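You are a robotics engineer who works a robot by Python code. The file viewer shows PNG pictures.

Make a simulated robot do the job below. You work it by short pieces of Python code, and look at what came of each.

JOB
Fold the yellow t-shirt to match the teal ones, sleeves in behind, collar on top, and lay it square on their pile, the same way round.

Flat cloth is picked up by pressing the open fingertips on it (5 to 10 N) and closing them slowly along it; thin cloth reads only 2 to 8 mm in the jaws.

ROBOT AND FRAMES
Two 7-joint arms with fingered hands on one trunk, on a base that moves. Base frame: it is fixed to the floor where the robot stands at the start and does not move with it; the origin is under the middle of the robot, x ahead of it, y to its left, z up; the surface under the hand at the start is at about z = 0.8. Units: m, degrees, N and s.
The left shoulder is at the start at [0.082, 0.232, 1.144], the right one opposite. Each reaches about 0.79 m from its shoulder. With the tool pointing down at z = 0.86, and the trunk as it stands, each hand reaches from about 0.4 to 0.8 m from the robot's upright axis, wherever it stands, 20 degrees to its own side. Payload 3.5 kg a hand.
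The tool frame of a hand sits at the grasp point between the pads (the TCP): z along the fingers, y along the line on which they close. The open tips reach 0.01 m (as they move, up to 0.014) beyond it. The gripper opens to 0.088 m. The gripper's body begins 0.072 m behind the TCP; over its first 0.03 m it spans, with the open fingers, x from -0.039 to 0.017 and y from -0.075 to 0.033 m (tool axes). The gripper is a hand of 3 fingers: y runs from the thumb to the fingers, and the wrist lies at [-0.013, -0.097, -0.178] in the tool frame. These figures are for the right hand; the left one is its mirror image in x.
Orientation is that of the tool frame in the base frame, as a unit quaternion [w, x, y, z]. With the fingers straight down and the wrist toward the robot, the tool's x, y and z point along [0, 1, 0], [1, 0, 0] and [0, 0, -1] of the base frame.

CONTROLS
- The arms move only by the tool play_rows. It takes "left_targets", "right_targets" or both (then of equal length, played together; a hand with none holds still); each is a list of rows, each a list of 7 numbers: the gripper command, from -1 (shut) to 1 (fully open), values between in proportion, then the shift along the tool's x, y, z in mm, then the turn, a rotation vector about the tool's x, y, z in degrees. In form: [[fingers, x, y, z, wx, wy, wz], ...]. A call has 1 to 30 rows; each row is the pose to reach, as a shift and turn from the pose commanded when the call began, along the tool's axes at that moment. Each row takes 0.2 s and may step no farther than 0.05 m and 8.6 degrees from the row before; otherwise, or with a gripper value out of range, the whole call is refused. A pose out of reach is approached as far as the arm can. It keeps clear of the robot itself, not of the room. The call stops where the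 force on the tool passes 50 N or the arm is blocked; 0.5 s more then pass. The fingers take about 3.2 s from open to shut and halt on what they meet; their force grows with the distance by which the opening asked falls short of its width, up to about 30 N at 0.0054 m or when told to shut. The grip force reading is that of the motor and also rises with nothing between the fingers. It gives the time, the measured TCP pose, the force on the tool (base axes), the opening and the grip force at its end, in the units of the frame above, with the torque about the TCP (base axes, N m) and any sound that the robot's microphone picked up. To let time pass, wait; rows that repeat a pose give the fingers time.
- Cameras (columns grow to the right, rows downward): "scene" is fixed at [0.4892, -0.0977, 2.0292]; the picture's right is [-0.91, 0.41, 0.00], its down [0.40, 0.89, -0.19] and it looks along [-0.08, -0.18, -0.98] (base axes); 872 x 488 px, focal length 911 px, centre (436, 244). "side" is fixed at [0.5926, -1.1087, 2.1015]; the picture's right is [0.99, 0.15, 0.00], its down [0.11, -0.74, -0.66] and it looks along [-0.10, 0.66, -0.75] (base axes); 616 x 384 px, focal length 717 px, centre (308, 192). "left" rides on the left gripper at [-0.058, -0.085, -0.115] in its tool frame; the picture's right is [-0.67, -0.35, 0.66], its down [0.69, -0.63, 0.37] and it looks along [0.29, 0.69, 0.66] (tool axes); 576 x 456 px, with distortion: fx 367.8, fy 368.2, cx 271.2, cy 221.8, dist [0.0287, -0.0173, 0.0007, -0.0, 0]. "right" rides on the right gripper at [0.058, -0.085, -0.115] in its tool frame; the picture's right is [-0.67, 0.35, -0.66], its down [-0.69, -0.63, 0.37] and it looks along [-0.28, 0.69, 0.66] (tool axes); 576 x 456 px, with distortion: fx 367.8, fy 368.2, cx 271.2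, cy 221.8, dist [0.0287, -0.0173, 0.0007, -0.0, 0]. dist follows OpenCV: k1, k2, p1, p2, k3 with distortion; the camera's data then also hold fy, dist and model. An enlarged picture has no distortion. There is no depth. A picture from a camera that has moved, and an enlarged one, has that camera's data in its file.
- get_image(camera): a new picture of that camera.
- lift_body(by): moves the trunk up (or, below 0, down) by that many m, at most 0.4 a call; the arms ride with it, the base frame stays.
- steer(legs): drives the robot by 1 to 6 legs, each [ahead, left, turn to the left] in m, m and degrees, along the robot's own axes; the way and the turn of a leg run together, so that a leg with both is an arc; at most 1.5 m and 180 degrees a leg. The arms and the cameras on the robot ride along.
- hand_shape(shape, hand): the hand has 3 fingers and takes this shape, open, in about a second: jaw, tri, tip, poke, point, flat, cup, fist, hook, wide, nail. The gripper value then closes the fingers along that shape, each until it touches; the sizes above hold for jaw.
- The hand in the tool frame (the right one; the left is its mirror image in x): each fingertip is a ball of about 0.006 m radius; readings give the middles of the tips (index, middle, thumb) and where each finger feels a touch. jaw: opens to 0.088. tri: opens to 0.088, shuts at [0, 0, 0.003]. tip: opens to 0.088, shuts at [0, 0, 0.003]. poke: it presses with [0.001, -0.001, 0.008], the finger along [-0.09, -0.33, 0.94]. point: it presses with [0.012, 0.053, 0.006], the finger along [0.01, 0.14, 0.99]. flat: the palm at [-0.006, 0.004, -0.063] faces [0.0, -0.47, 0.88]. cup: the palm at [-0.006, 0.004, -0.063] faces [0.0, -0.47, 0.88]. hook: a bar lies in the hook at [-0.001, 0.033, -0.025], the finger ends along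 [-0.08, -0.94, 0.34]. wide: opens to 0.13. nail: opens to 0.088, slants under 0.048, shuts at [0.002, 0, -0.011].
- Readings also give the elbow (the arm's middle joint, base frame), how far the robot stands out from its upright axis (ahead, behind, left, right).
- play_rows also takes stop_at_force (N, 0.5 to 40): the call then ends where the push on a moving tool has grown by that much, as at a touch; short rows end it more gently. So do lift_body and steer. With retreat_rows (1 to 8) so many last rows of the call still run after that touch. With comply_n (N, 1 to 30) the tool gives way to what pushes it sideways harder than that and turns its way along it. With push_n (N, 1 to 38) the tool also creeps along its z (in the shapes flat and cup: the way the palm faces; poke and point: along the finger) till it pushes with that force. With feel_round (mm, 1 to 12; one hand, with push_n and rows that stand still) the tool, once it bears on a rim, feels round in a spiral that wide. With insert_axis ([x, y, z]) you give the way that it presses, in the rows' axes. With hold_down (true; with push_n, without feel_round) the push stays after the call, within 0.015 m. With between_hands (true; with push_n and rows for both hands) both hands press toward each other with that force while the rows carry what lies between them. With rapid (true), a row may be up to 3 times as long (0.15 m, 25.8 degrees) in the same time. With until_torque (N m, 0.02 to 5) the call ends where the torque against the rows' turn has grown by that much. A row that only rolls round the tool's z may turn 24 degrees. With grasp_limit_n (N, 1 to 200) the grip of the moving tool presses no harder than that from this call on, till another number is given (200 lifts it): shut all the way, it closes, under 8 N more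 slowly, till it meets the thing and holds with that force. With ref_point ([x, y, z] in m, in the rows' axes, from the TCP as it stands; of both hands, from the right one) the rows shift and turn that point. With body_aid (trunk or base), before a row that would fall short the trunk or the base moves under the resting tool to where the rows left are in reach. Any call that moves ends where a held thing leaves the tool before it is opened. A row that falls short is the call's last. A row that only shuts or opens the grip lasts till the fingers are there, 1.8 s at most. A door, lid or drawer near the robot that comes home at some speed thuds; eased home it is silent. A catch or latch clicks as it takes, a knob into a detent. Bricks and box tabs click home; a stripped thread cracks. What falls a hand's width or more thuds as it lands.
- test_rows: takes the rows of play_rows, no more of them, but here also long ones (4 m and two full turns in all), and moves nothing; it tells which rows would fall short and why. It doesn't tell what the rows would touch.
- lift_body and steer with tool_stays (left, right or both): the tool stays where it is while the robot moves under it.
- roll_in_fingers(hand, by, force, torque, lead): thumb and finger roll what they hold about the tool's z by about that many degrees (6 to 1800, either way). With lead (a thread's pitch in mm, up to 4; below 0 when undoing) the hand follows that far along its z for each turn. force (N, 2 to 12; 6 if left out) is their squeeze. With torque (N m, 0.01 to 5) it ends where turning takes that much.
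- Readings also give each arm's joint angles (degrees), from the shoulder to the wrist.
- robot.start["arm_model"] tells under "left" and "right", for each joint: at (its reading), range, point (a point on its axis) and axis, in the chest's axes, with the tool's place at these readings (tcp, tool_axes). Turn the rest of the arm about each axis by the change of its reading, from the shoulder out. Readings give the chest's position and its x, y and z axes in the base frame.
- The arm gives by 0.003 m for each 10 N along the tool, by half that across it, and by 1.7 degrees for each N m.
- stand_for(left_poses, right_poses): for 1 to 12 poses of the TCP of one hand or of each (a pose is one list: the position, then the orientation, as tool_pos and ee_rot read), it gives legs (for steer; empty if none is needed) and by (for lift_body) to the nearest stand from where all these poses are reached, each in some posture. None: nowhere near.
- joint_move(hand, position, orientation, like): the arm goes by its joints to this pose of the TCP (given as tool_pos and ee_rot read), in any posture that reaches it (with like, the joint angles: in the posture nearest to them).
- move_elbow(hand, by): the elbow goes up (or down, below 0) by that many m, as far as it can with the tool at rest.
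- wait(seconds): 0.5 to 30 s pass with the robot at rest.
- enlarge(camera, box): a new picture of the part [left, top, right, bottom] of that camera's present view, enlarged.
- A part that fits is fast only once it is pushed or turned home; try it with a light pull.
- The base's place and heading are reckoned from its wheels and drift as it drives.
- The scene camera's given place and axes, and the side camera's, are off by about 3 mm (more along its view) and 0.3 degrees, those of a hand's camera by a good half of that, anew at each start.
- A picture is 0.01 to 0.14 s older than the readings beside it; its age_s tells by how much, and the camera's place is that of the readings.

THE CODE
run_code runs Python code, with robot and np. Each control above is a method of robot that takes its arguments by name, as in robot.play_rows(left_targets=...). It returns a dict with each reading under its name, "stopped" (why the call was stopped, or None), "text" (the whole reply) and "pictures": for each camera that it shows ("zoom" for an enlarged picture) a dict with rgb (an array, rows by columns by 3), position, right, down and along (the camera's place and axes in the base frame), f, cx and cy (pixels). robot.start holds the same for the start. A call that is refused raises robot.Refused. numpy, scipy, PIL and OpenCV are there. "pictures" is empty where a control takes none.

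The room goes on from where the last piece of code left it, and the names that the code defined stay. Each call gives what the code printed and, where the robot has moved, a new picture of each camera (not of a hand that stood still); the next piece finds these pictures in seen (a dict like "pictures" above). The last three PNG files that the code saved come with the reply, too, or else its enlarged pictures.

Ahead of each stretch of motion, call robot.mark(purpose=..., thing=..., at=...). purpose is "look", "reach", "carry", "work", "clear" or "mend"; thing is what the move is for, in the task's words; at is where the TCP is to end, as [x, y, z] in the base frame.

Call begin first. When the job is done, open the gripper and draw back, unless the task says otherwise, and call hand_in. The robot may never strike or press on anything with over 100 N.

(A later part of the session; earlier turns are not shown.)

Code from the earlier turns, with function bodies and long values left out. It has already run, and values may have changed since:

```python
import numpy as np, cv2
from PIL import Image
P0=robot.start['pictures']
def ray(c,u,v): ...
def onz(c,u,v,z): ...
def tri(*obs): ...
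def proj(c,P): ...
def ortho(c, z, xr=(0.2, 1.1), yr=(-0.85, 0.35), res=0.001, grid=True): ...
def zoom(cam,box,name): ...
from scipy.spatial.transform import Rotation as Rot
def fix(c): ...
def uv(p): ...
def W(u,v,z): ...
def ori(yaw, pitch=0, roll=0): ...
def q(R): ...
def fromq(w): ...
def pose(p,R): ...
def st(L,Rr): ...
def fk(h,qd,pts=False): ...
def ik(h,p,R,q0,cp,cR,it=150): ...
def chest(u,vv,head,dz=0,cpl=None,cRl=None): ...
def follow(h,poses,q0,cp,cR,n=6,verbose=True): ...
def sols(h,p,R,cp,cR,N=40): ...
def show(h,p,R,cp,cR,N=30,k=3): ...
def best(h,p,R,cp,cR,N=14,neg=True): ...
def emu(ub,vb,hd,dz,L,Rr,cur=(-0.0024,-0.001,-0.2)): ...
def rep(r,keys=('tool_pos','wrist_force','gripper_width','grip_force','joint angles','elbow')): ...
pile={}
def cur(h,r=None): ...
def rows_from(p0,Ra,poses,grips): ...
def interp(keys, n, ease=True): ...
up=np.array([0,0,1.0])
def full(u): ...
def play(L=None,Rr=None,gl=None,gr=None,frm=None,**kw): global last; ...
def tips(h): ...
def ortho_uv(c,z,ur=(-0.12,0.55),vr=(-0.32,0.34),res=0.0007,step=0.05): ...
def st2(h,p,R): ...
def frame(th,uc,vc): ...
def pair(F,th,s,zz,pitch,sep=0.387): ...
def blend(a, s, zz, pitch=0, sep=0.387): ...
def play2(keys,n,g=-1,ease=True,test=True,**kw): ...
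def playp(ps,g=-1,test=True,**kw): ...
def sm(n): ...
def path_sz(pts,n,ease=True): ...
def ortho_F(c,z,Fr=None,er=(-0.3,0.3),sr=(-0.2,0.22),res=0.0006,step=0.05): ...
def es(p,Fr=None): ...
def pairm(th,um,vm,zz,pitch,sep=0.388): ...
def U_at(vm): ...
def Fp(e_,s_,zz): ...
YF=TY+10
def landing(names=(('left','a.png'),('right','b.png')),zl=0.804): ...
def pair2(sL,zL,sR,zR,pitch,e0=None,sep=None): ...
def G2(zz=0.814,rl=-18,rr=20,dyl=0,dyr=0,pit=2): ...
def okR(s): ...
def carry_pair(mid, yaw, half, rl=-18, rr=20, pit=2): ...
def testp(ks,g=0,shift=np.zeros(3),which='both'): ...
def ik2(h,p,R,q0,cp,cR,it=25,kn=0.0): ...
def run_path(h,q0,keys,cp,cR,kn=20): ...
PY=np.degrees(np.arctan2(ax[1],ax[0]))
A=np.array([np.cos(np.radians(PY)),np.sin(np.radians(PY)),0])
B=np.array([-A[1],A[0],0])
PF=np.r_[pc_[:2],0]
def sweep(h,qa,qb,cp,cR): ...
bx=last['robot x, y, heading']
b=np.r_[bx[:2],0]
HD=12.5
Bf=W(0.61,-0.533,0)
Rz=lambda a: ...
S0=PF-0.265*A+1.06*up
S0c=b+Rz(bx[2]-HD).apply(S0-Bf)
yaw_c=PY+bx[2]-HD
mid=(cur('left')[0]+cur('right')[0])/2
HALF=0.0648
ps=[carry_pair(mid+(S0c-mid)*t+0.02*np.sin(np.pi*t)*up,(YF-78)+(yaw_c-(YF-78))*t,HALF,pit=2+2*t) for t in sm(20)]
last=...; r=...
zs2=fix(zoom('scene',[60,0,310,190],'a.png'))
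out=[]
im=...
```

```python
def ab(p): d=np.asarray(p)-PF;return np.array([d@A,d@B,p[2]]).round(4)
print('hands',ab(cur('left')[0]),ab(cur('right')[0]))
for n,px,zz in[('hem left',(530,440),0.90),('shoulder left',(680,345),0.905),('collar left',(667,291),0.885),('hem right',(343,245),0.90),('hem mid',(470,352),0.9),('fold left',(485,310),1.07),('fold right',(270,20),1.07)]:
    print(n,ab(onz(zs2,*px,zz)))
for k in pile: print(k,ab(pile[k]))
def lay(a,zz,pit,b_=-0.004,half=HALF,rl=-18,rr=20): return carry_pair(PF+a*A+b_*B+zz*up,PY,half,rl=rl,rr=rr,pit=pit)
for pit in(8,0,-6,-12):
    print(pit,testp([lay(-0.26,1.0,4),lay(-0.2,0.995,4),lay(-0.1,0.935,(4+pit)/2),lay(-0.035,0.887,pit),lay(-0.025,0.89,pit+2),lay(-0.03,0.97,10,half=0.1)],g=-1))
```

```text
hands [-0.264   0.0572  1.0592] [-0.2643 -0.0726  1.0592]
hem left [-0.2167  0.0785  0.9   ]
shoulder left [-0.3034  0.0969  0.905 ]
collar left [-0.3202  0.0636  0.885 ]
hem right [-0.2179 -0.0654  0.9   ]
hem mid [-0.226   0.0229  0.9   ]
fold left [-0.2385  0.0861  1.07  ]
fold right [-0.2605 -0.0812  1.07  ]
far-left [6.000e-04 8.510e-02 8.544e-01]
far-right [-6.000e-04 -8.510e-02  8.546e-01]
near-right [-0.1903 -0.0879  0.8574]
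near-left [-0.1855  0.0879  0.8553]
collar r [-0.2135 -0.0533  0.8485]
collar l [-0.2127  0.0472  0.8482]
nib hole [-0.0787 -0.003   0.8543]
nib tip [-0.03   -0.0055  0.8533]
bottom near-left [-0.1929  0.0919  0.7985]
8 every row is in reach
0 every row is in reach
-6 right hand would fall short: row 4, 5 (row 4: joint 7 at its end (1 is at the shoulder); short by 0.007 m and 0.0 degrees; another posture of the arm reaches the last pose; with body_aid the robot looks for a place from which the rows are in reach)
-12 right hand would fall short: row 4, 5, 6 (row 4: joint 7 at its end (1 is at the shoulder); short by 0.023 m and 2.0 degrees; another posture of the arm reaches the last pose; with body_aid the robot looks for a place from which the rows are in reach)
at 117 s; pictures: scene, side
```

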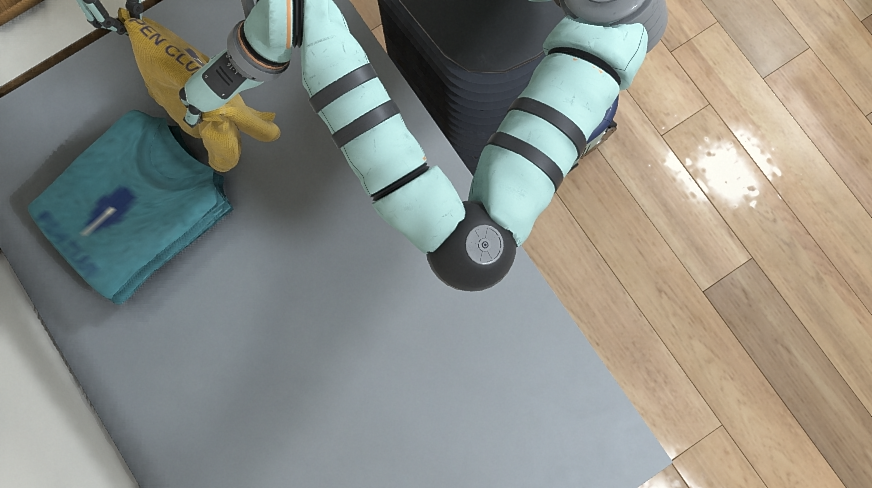

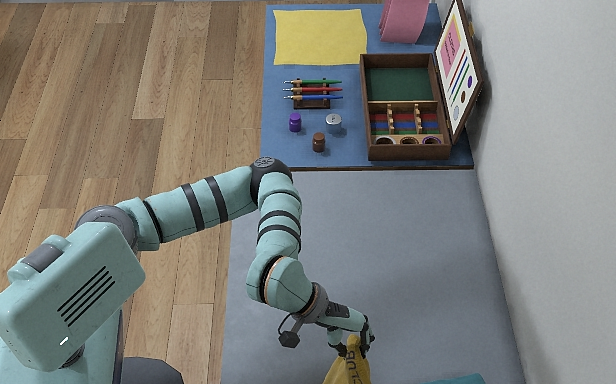

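```python
B0=-0.011
pts=path_sz([(-0.264,1.059,4),(-0.268,1.025,4),(-0.258,1.003,4),(-0.225,0.997,3),(-0.185,0.988,3),(-0.14,0.965,2)],13)
ps=[lay(a,zz,p,b_=-0.0077+(B0+0.0077)*min(1,(i+1)/4)) for i,(a,zz,p) in enumerate(pts)]
robot.mark(purpose='carry',thing='folded yellow t-shirt onto the teal pile',at=lay(-0.037,0.887,0,B0)[0][0].tolist())
r=playp(ps)
zs2=fix(zoom('scene',[10,40,330,320],'a.png'))
```

```text
t 120.1 stopped None
left uv [0.5454 0.0735] {'tool_pos': [0.6974, -0.5015, 0.9652], 'wrist_force': [-0.6, 1.5, -1.1], 'gripper_width': 0.0044, 'grip_force': 29.7, 'joint angles': [76.6, 38.2, -51.1, 95.4, 70.6, -93.3, 107.3], 'elbow': [0.388, -0.265, 1.063]}
right uv [0.6727 0.0986] {'tool_pos': [0.7426, -0.6231, 0.9653], 'wrist_force': [-0.2, 0.9, -1.6], 'gripper_width': 0.0046, 'grip_force': 30.2, 'joint angles': [113.9, 55.3, -111.3, 91.7, -105.0, 29.8, -116.4], 'elbow': [0.52, -0.948, 1.24]}
at 120 s; pictures: scene, right, left, side, a.png
```

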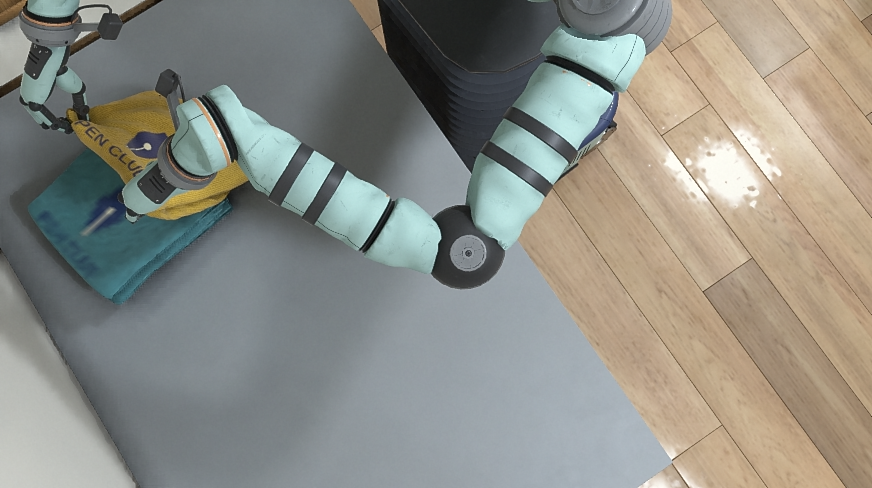

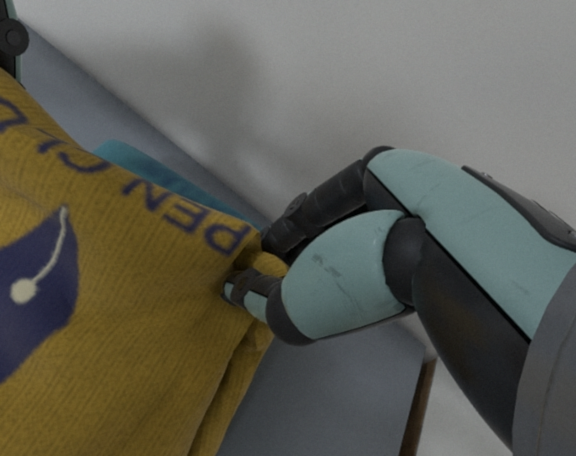

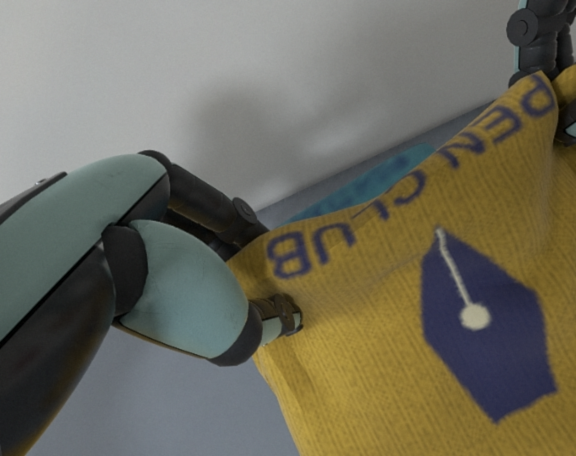

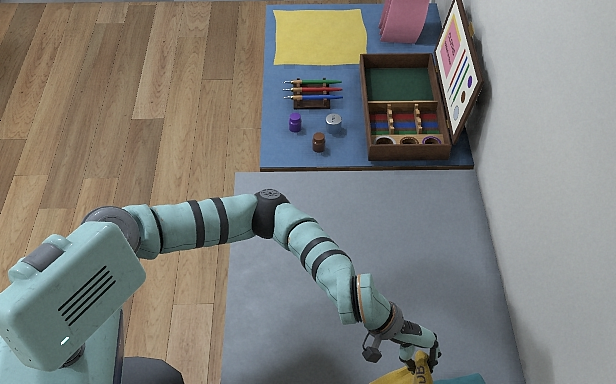

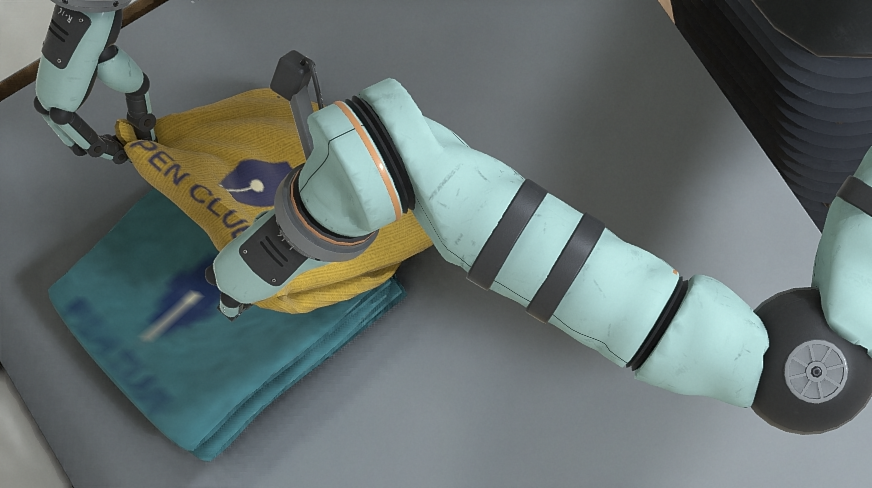

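```python
pts=path_sz([(-0.14,0.965,2),(-0.10,0.937,1),(-0.065,0.910,0),(-0.042,0.893,0)],10)
ps=[lay(a,zz,p,b_=B0) for a,zz,p in pts]
r=playp(ps)
zs2=fix(zoom('scene',[0,50,300,330],'a.png'))
FP=(PF,-B,A)
def pile_view(c,z):
    im=ortho_F(c,z,Fr=FP,er=(-0.15,0.15),sr=(-0.28,0.06),res=0.0004)
    pts=np.array([[( -ab(pile[k])[1]+0.15)/0.0004,(0.06-ab(pile[k])[0])/0.0004] for k in('far-left','far-right','near-right','collar r','collar l','near-left')]).astype(np.int32)
    cv2.polylines(im,[pts],True,(255,0,255),1);return im
Image.fromarray(pile_view(zs2,0.878)).save('b.png')
```

```text
t 123.4 stopped None
left uv [0.527  0.1696] {'tool_pos': [0.7893, -0.4679, 0.8931], 'wrist_force': [-1.6, -0.5, -1.3], 'gripper_width': 0.0044, 'grip_force': 30.7, 'joint angles': [78.0, 26.8, -51.6, 60.2, 64.3, -70.5, 81.1], 'elbow': [0.411, -0.319, 1.048]}
right uv [0.6552 0.1951] {'tool_pos': [0.8351, -0.5903, 0.8933], 'wrist_force': [1.5, 0.1, -2.2], 'gripper_width': 0.0046, 'grip_force': 29.8, 'joint angles': [96.5, 34.4, -97.7, 48.5, -79.6, 36.2, -160.7], 'elbow': [0.545, -0.863, 1.135]}
at 123 s; pictures: scene, right, left, side, a.png, b.png
```

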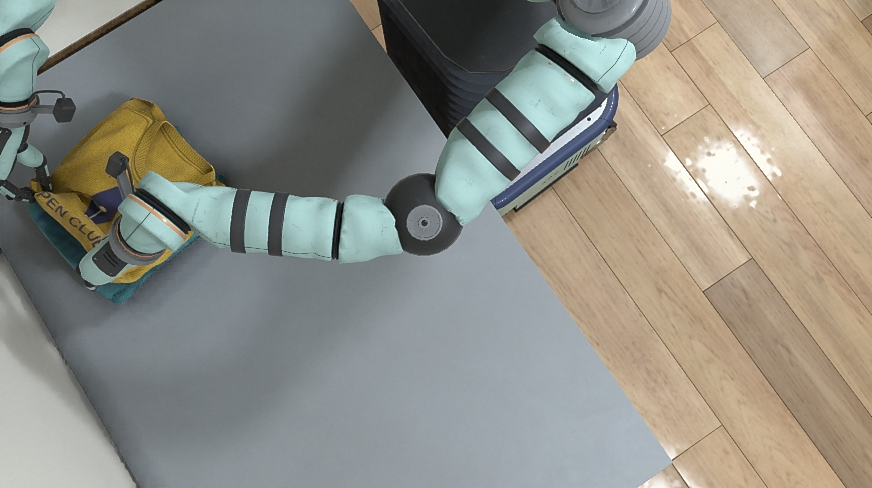

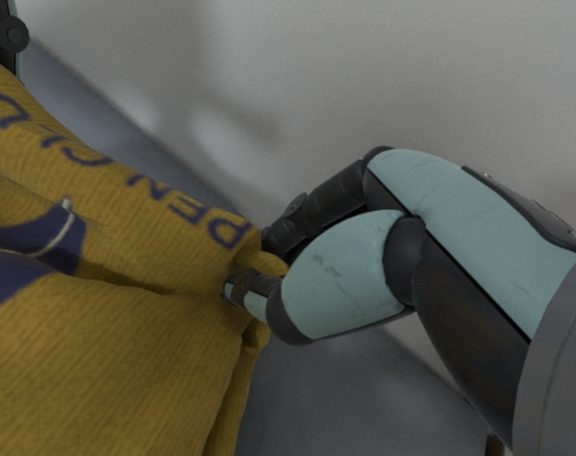

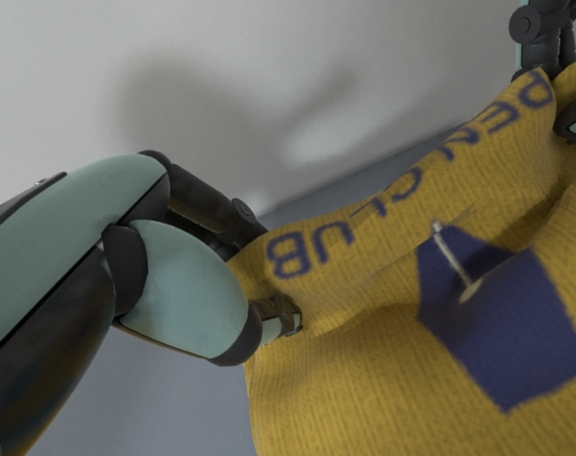

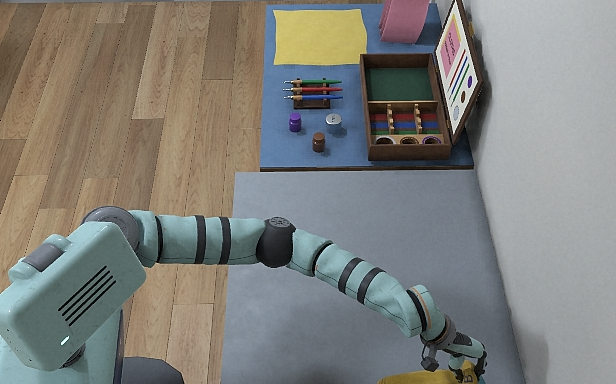

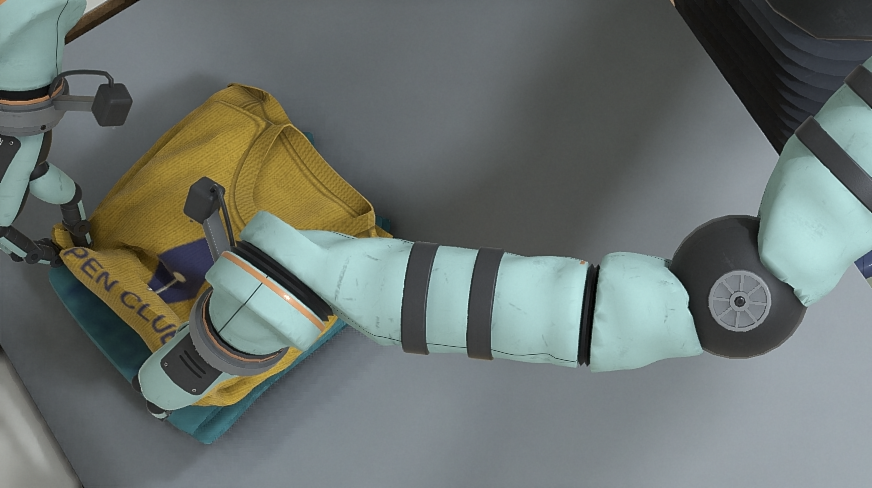

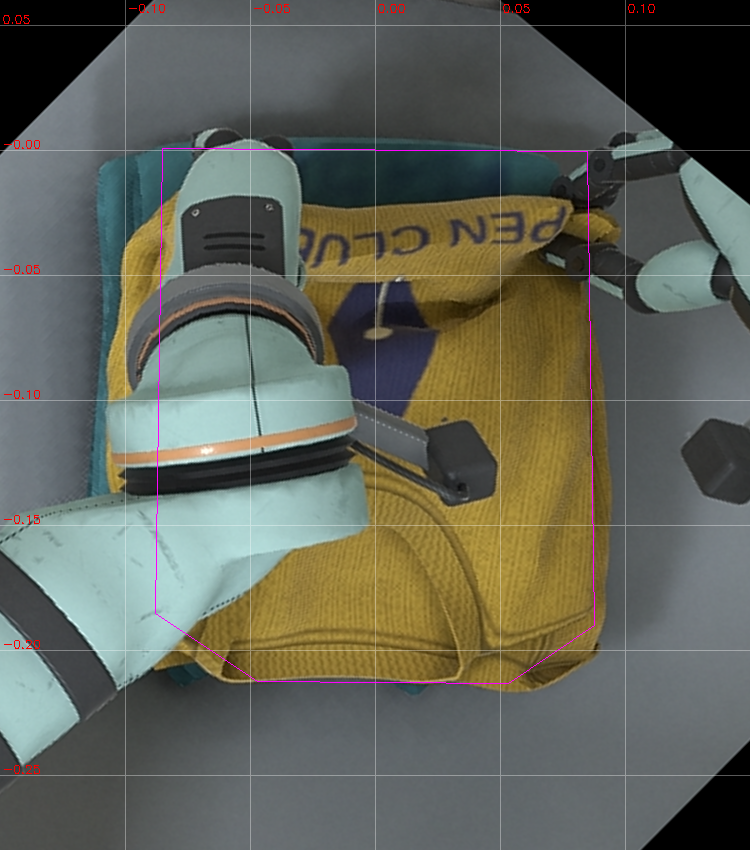

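```python
seq=[(-0.038,0.892,0,0.0648,-1),(-0.034,0.891,0,0.0648,-1),(-0.032,0.891,1,0.0648,-0.75),(-0.028,0.892,2,0.0648,-0.5),(-0.024,0.893,3,0.065,-0.25),(-0.020,0.895,5,0.066,0.0),(-0.016,0.897,6,0.068,0.25),(-0.014,0.900,7,0.072,0.45),
     (-0.014,0.906,8,0.082,0.5),(-0.016,0.916,9,0.097,0.5),(-0.020,0.932,10,0.113,0.5),(-0.028,0.955,11,0.127,0.5)]
ps=[lay(a,zz,p,b_=B0,half=hf) for a,zz,p,hf,g in seq];gs=[s[4] for s in seq]
robot.mark(purpose='clear',thing='folded yellow t-shirt on the pile',at=ps[-1][0][0].tolist())
r=playp(ps,gs)
if r:
    zs2=fix(zoom('scene',[0,50,300,330],'a.png'))
    Image.fromarray(pile_view(zs2,0.878)).save('b.png')
```

```text
t 127.1 stopped None
left uv [0.464  0.1711] {'tool_pos': [0.7807, -0.4055, 0.955], 'wrist_force': [-0.5, 0.2, -1.1], 'gripper_width': 0.0674, 'grip_force': 0.0, 'joint angles': [74.5, 39.4, -48.1, 76.5, 58.7, -69.6, 83.0], 'elbow': [0.381, -0.257, 1.057]}
right uv [0.7129 0.2204] {'tool_pos': [0.8693, -0.6432, 0.9557], 'wrist_force': [-0.5, 0.1, -1.4], 'gripper_width': 0.0693, 'grip_force': 0.1, 'joint angles': [97.7, 46.0, -94.7, 56.7, -81.1, 28.8, -161.1], 'elbow': [0.542, -0.918, 1.161]}
at 127 s; pictures: scene, right, left, side, a.png, b.png
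```

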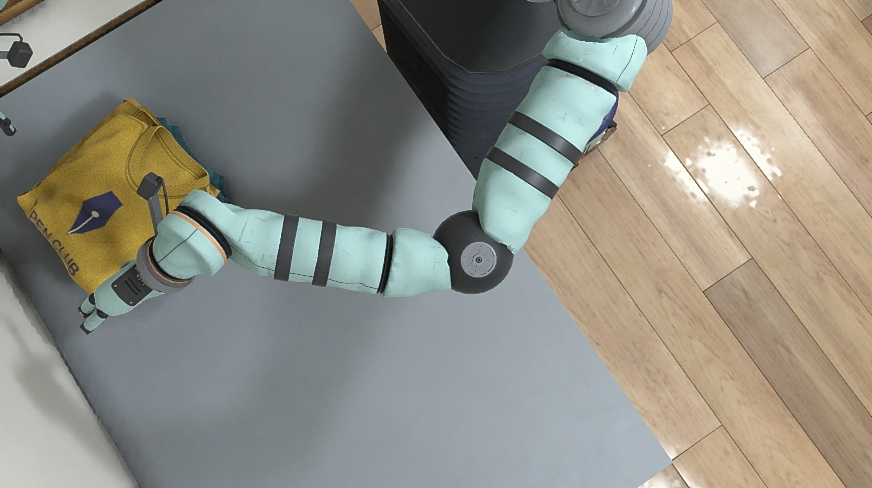

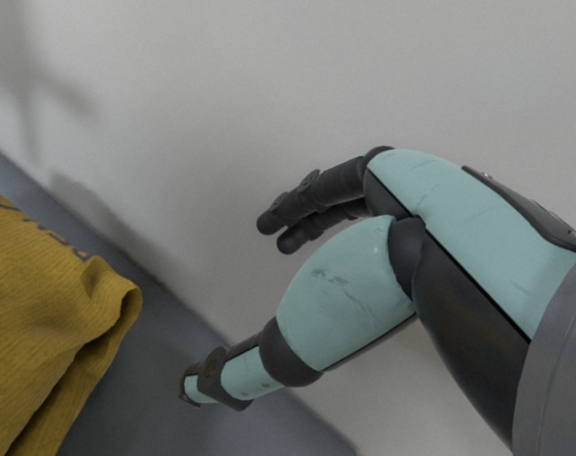

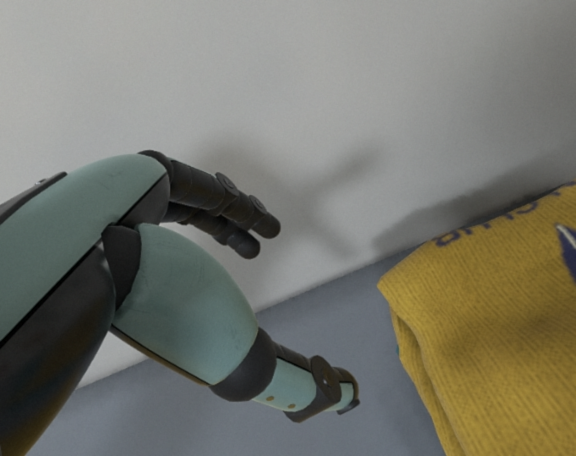

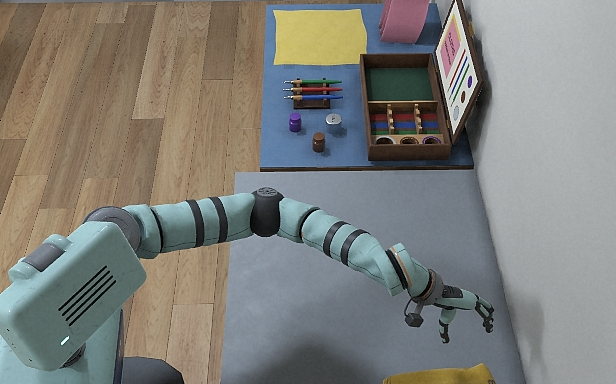

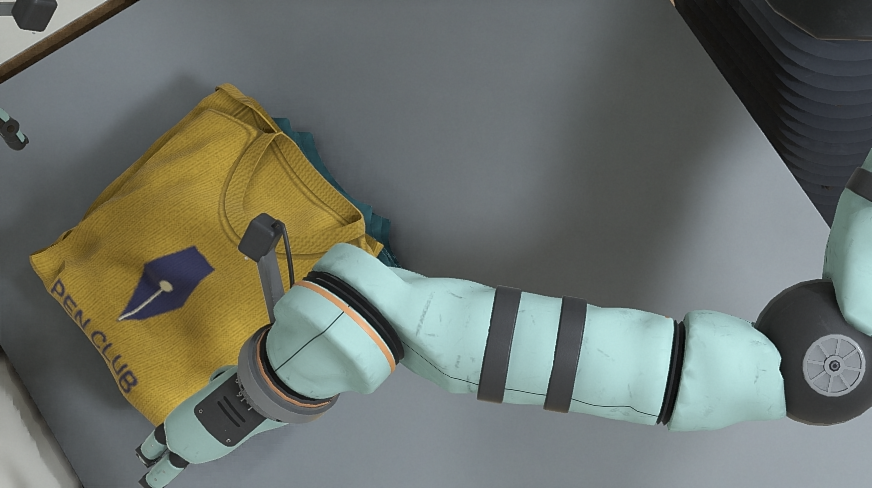

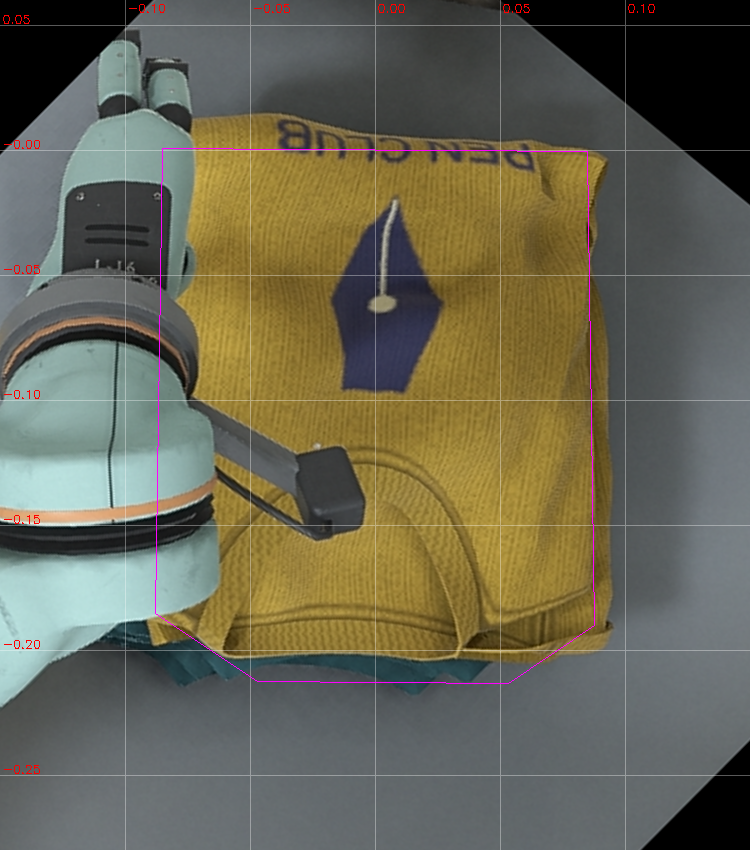

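```python
l0=seen['left'];r0=seen['right']
p,e_=tri((zs2,118,320),(l0,557,225));print('nib tip',ab(p),e_)
p,e_=tri((zs2,29,257),(r0,141,292));print('far right corner',ab(p),e_)
zsd=zoom('side',[370,345,520,384],'c.png')
p,e_=tri((seen['side'],486,364),(l0,378,285));print('far left corner',ab(p),e_)
ks=[lay(-0.10,0.975,10,b_=B0,half=0.15,rl=-12,rr=14),lay(-0.28,0.98,10,b_=B0,half=0.16,rl=-5,rr=8)]
robot.mark(purpose='clear',thing='folded yellow t-shirt on the pile',at=ks[-1][0][0].tolist())
r=play2(ks,12,g=0.6)
zs3=fix(zoom('scene',[0,50,300,330],'a.png'))
Image.fromarray(pile_view(zs3,0.885)).save('b.png')
```

```text
nib tip [-0.0221 -0.0056  0.8919] [0.0033, 0.0033]
far right corner [-0.004  -0.0892  0.8843] [0.0, 0.0]
far left corner [0.0046 0.0809 0.8938] [0.0034, 0.0034]
t 130.7 stopped None
left uv [ 0.4797 -0.0819] {'tool_pos': [0.5335, -0.4616, 0.9804], 'wrist_force': [0.3, 1.1, -0.6], 'gripper_width': 0.0712, 'grip_force': 0.0, 'joint angles': [77.0, 55.1, -57.6, 136.9, 86.1, -127.1, 141.5], 'elbow': [0.343, -0.2, 1.099]}
right uv [ 0.7946 -0.0202] {'tool_pos': [0.645, -0.7625, 0.978], 'wrist_force': [-0.3, -0.9, -1.9], 'gripper_width': 0.0726, 'grip_force': 0.2, 'joint angles': [116.4, 86.2, -113.0, 130.7, -146.4, 47.7, -103.7], 'elbow': [0.435, -1.085, 1.249]}
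at 131 s; pictures: scene, right, left, side, c.png, a.png, b.png
```

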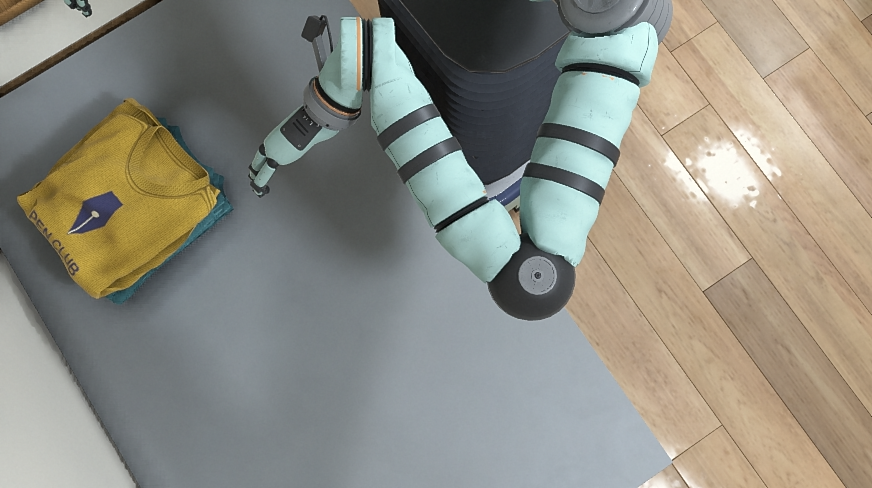

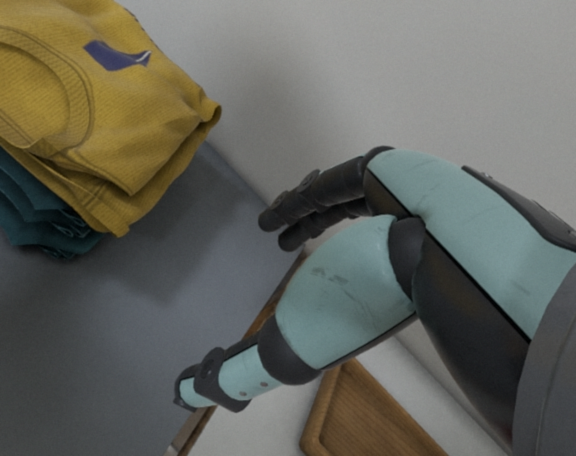

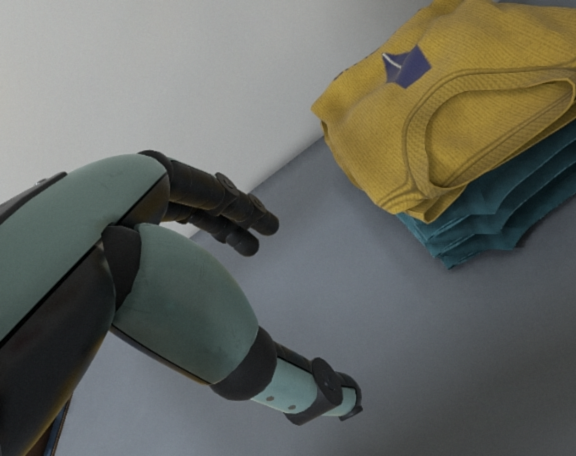

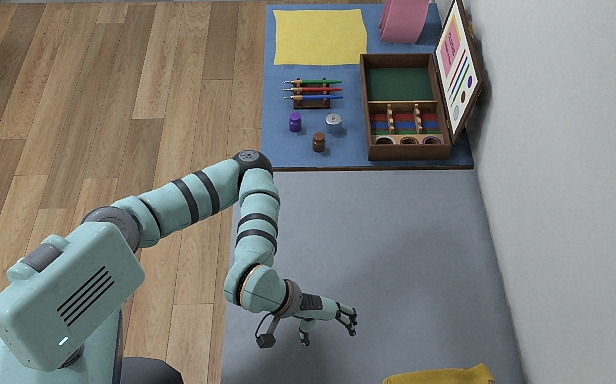

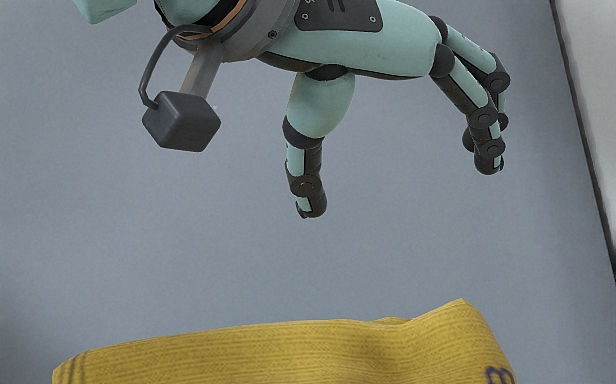

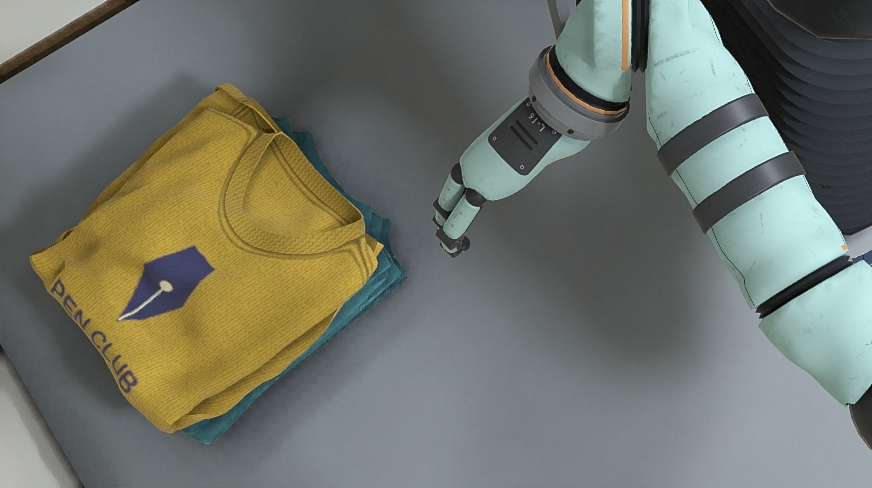

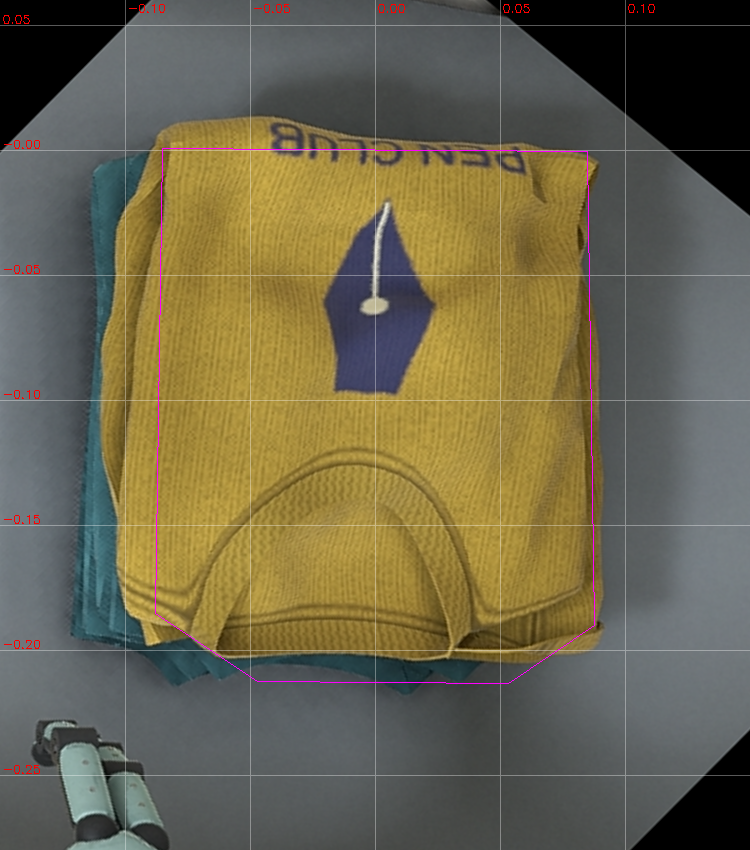

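```python
zl5=zoom('left',[300,0,576,280],'a.png')
zr5=zoom('right',[0,0,240,270],'b.png')
zs5=fix(zoom('scene',[5,90,245,310],'c.png'))
```

```text
at 131 s; pictures: a.png, b.png, c.png
```

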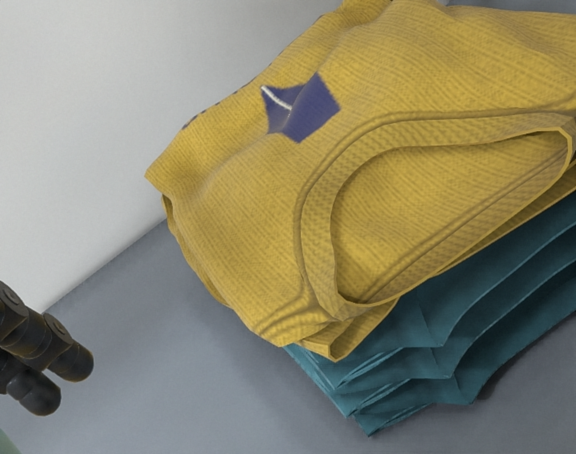

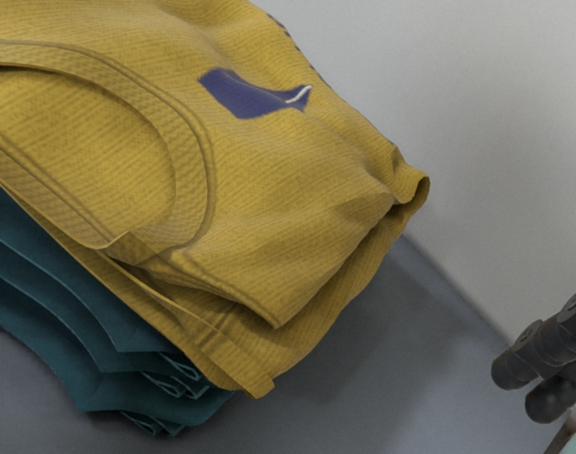

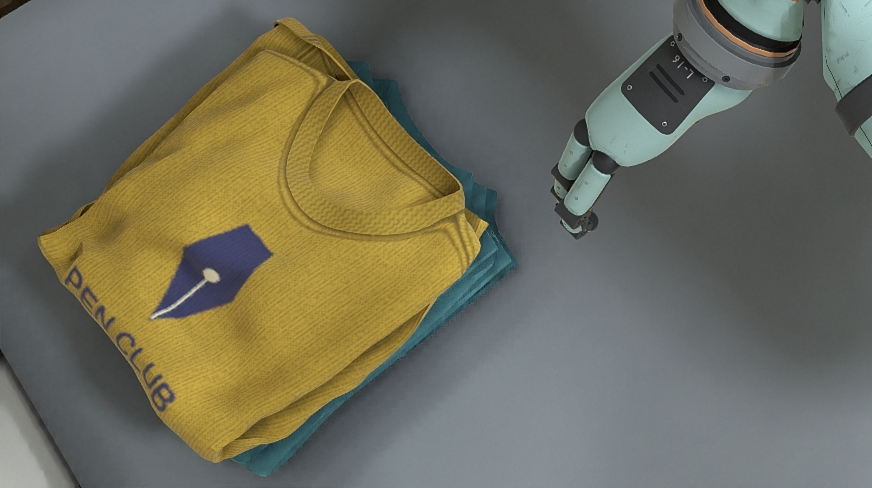

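```python
for n,obs in [('nib tip',[(zl5,262,88),(zr5,310,86),(zs5,151,318)]),('nib top left',[(zl5,299,142),(zr5,198,80),(zs5,272,254)]),('nib top right',[(zl5,341,110),(zr5,238,118),(zs5,247,224)]),
   ('collar right',[(zr5,130,233),(zs5,358,80)]),('collar left',[(zl5,338,320),(zs5,465,207)]),('shoulder right',[(zr5,276,327),(zs5,262,51)]),('hem right',[(zr5,256,398),(zs5,276,21)]),('hem left',[(zl5,335,360),(zs5,488,224)]),
   ('shoulder left',[(zl5,272,345),(zs5,480,253)]),('fold left',[(zl5,145,177),(zs5,213,462)]),('fold right',[(zr5,428,179),(zs5,38,238)]),('teal collar l',[(zl5,441,346),(zs5,472,174)]),('teal bottom',[(zl5,369,436),(zs5,517,265)])]:
    p,e_=tri(*obs);print(n,ab(p),e_)
```

```text
nib tip [-0.0227 -0.0028  0.8955] [0.0025, 0.0005, 0.0021]
nib top left [-0.0974  0.0182  0.8964] [0.0027, 0.0009, 0.0021]
nib top right [-0.0987 -0.0065  0.8949] [0.0027, 0.0006, 0.0023]
collar right [-0.2005 -0.0295  0.8877] [0.0022, 0.0022]
collar left [-0.1948  0.0704  0.8794] [0.0014, 0.0014]
shoulder right [-0.1731 -0.0902  0.8706] [0.0002, 0.0002]
hem right [-0.1933 -0.1061  0.8512] [0.0033, 0.0033]
hem left [-0.1975  0.0819  0.8635] [0.0014, 0.0014]
shoulder left [-0.1823  0.0977  0.8803] [0.0015, 0.0015]
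fold left [0.0078 0.0836 0.8919] [0.0033, 0.0033]
fold right [-0.0054 -0.0861  0.8912] [0.0008, 0.0008]
teal collar l [-0.2118  0.0455  0.8455] [0.001, 0.001]
teal bottom [-0.1928  0.0907  0.7963] [0.0009, 0.0009]
at 131 s; pictures: none, as the robot has not moved
```

```python
from scipy.ndimage import gaussian_filter as gf
res=0.0007
As=np.arange(0.02,-0.22,-res);Bs=np.arange(0.12,-0.12,-res);Av,Bv=np.meshgrid(As,Bs,indexing='ij')
def samp(c,z):
    P=PF+Av[...,None]*A+Bv[...,None]*B;P[...,2]=z;m=proj(c,P).astype(np.float32)
    g=cv2.remap(c['rgb'][...,:2].astype(np.float32).mean(-1),m[...,0]-0.5,m[...,1]-0.5,cv2.INTER_LINEAR,borderValue=np.nan)
    ok=np.isfinite(g);g=np.log(np.where(ok,g,100)+5);return gf(g,0.8)-gf(g,3.5),ok
zs_=np.arange(0.85,0.915,0.001);sc_=[]
for zz in zs_:
    a_,oa=samp(zl5,zz);b_,ob=samp(zr5,zz)
    n=gf(a_*b_,9)/np.sqrt(gf(a_*a_,9)*gf(b_*b_,9)+1e-12);n[~(oa&ob)]=-1;sc_.append(n)
sc_=np.array(sc_);H=zs_[sc_.argmax(0)];C=sc_.max(0)
for a in np.arange(-0.02,-0.2,-0.02):
    i=int((0.02-a)/res);print('%.2f'%a,' '.join(('%4.0f'%((H[i,int((0.12-b)/res)]-0.855)*1000) if C[i,int((0.12-b)/res)]>0.35 else '   .') for b in np.arange(0.08,-0.081,-0.02)))
```

```text
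-0.02    .    .    .   55   51    .    .    .   29
-0.04   19    .    .   33   36   40    .    .    .
-0.06    .    .    .    .    .    .    .   40   33
-0.08    .    .    .    .    .   49    .    .    .
-0.10    .    .    .   45    .   43    .    .   30
-0.12    .    .    .   36   52   11    .    .   28
-0.14    .   22   42   35    .    8    7    .   27
-0.16    .    .   39   38    .   23   27   36    .
-0.18    .    .    .   22   21    .   -5    .    .
at 131 s; pictures: none, as the robot has not moved
```

```python
for n,c,px,zz in[('left bulge',zl5,(205,282),0.868),('left bulge2',zl5,(180,245),0.868),('right side',zr5,(335,318),0.858),('right side2',zr5,(385,255),0.865)]:
    print(n,ab(onz(c,*px,zz)))
cm=(np.array([-0.2005,-0.0295])+np.array([-0.1948,0.0704]))/2;fm=(np.array([0.0078,0.0836])+np.array([-0.0054,-0.0861]))/2
print('axis vs pile',np.degrees(np.arctan2(*(fm-cm)[::-1])),'length',np.linalg.norm(fm-cm))
a0=P0['side']['rgb'][0:172,255:500];a1=robot.get_image(camera='side')['pictures']['side']['rgb'][0:172,255:500]
Image.fromarray(np.hstack([a0,a1])).resize((1470,516)).save('a.png')
```

```text
left bulge [-0.0951  0.0988  0.868 ]
left bulge2 [-0.0474  0.0944  0.868 ]
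right side [-0.1294 -0.104   0.858 ]
right side2 [-0.0649 -0.0992  0.865 ]
axis vs pile -6.227899943195011 length 0.20003052891996262
at 131 s; pictures: a.png
```

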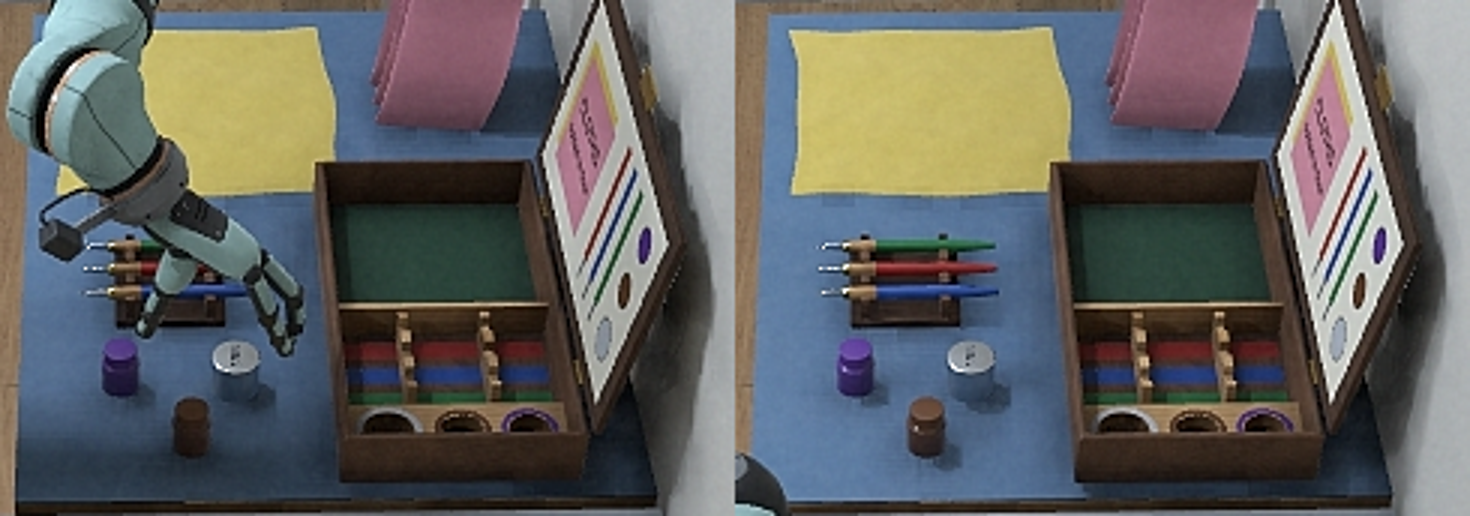

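Request:
hand_in()

```text
Handed in.
```

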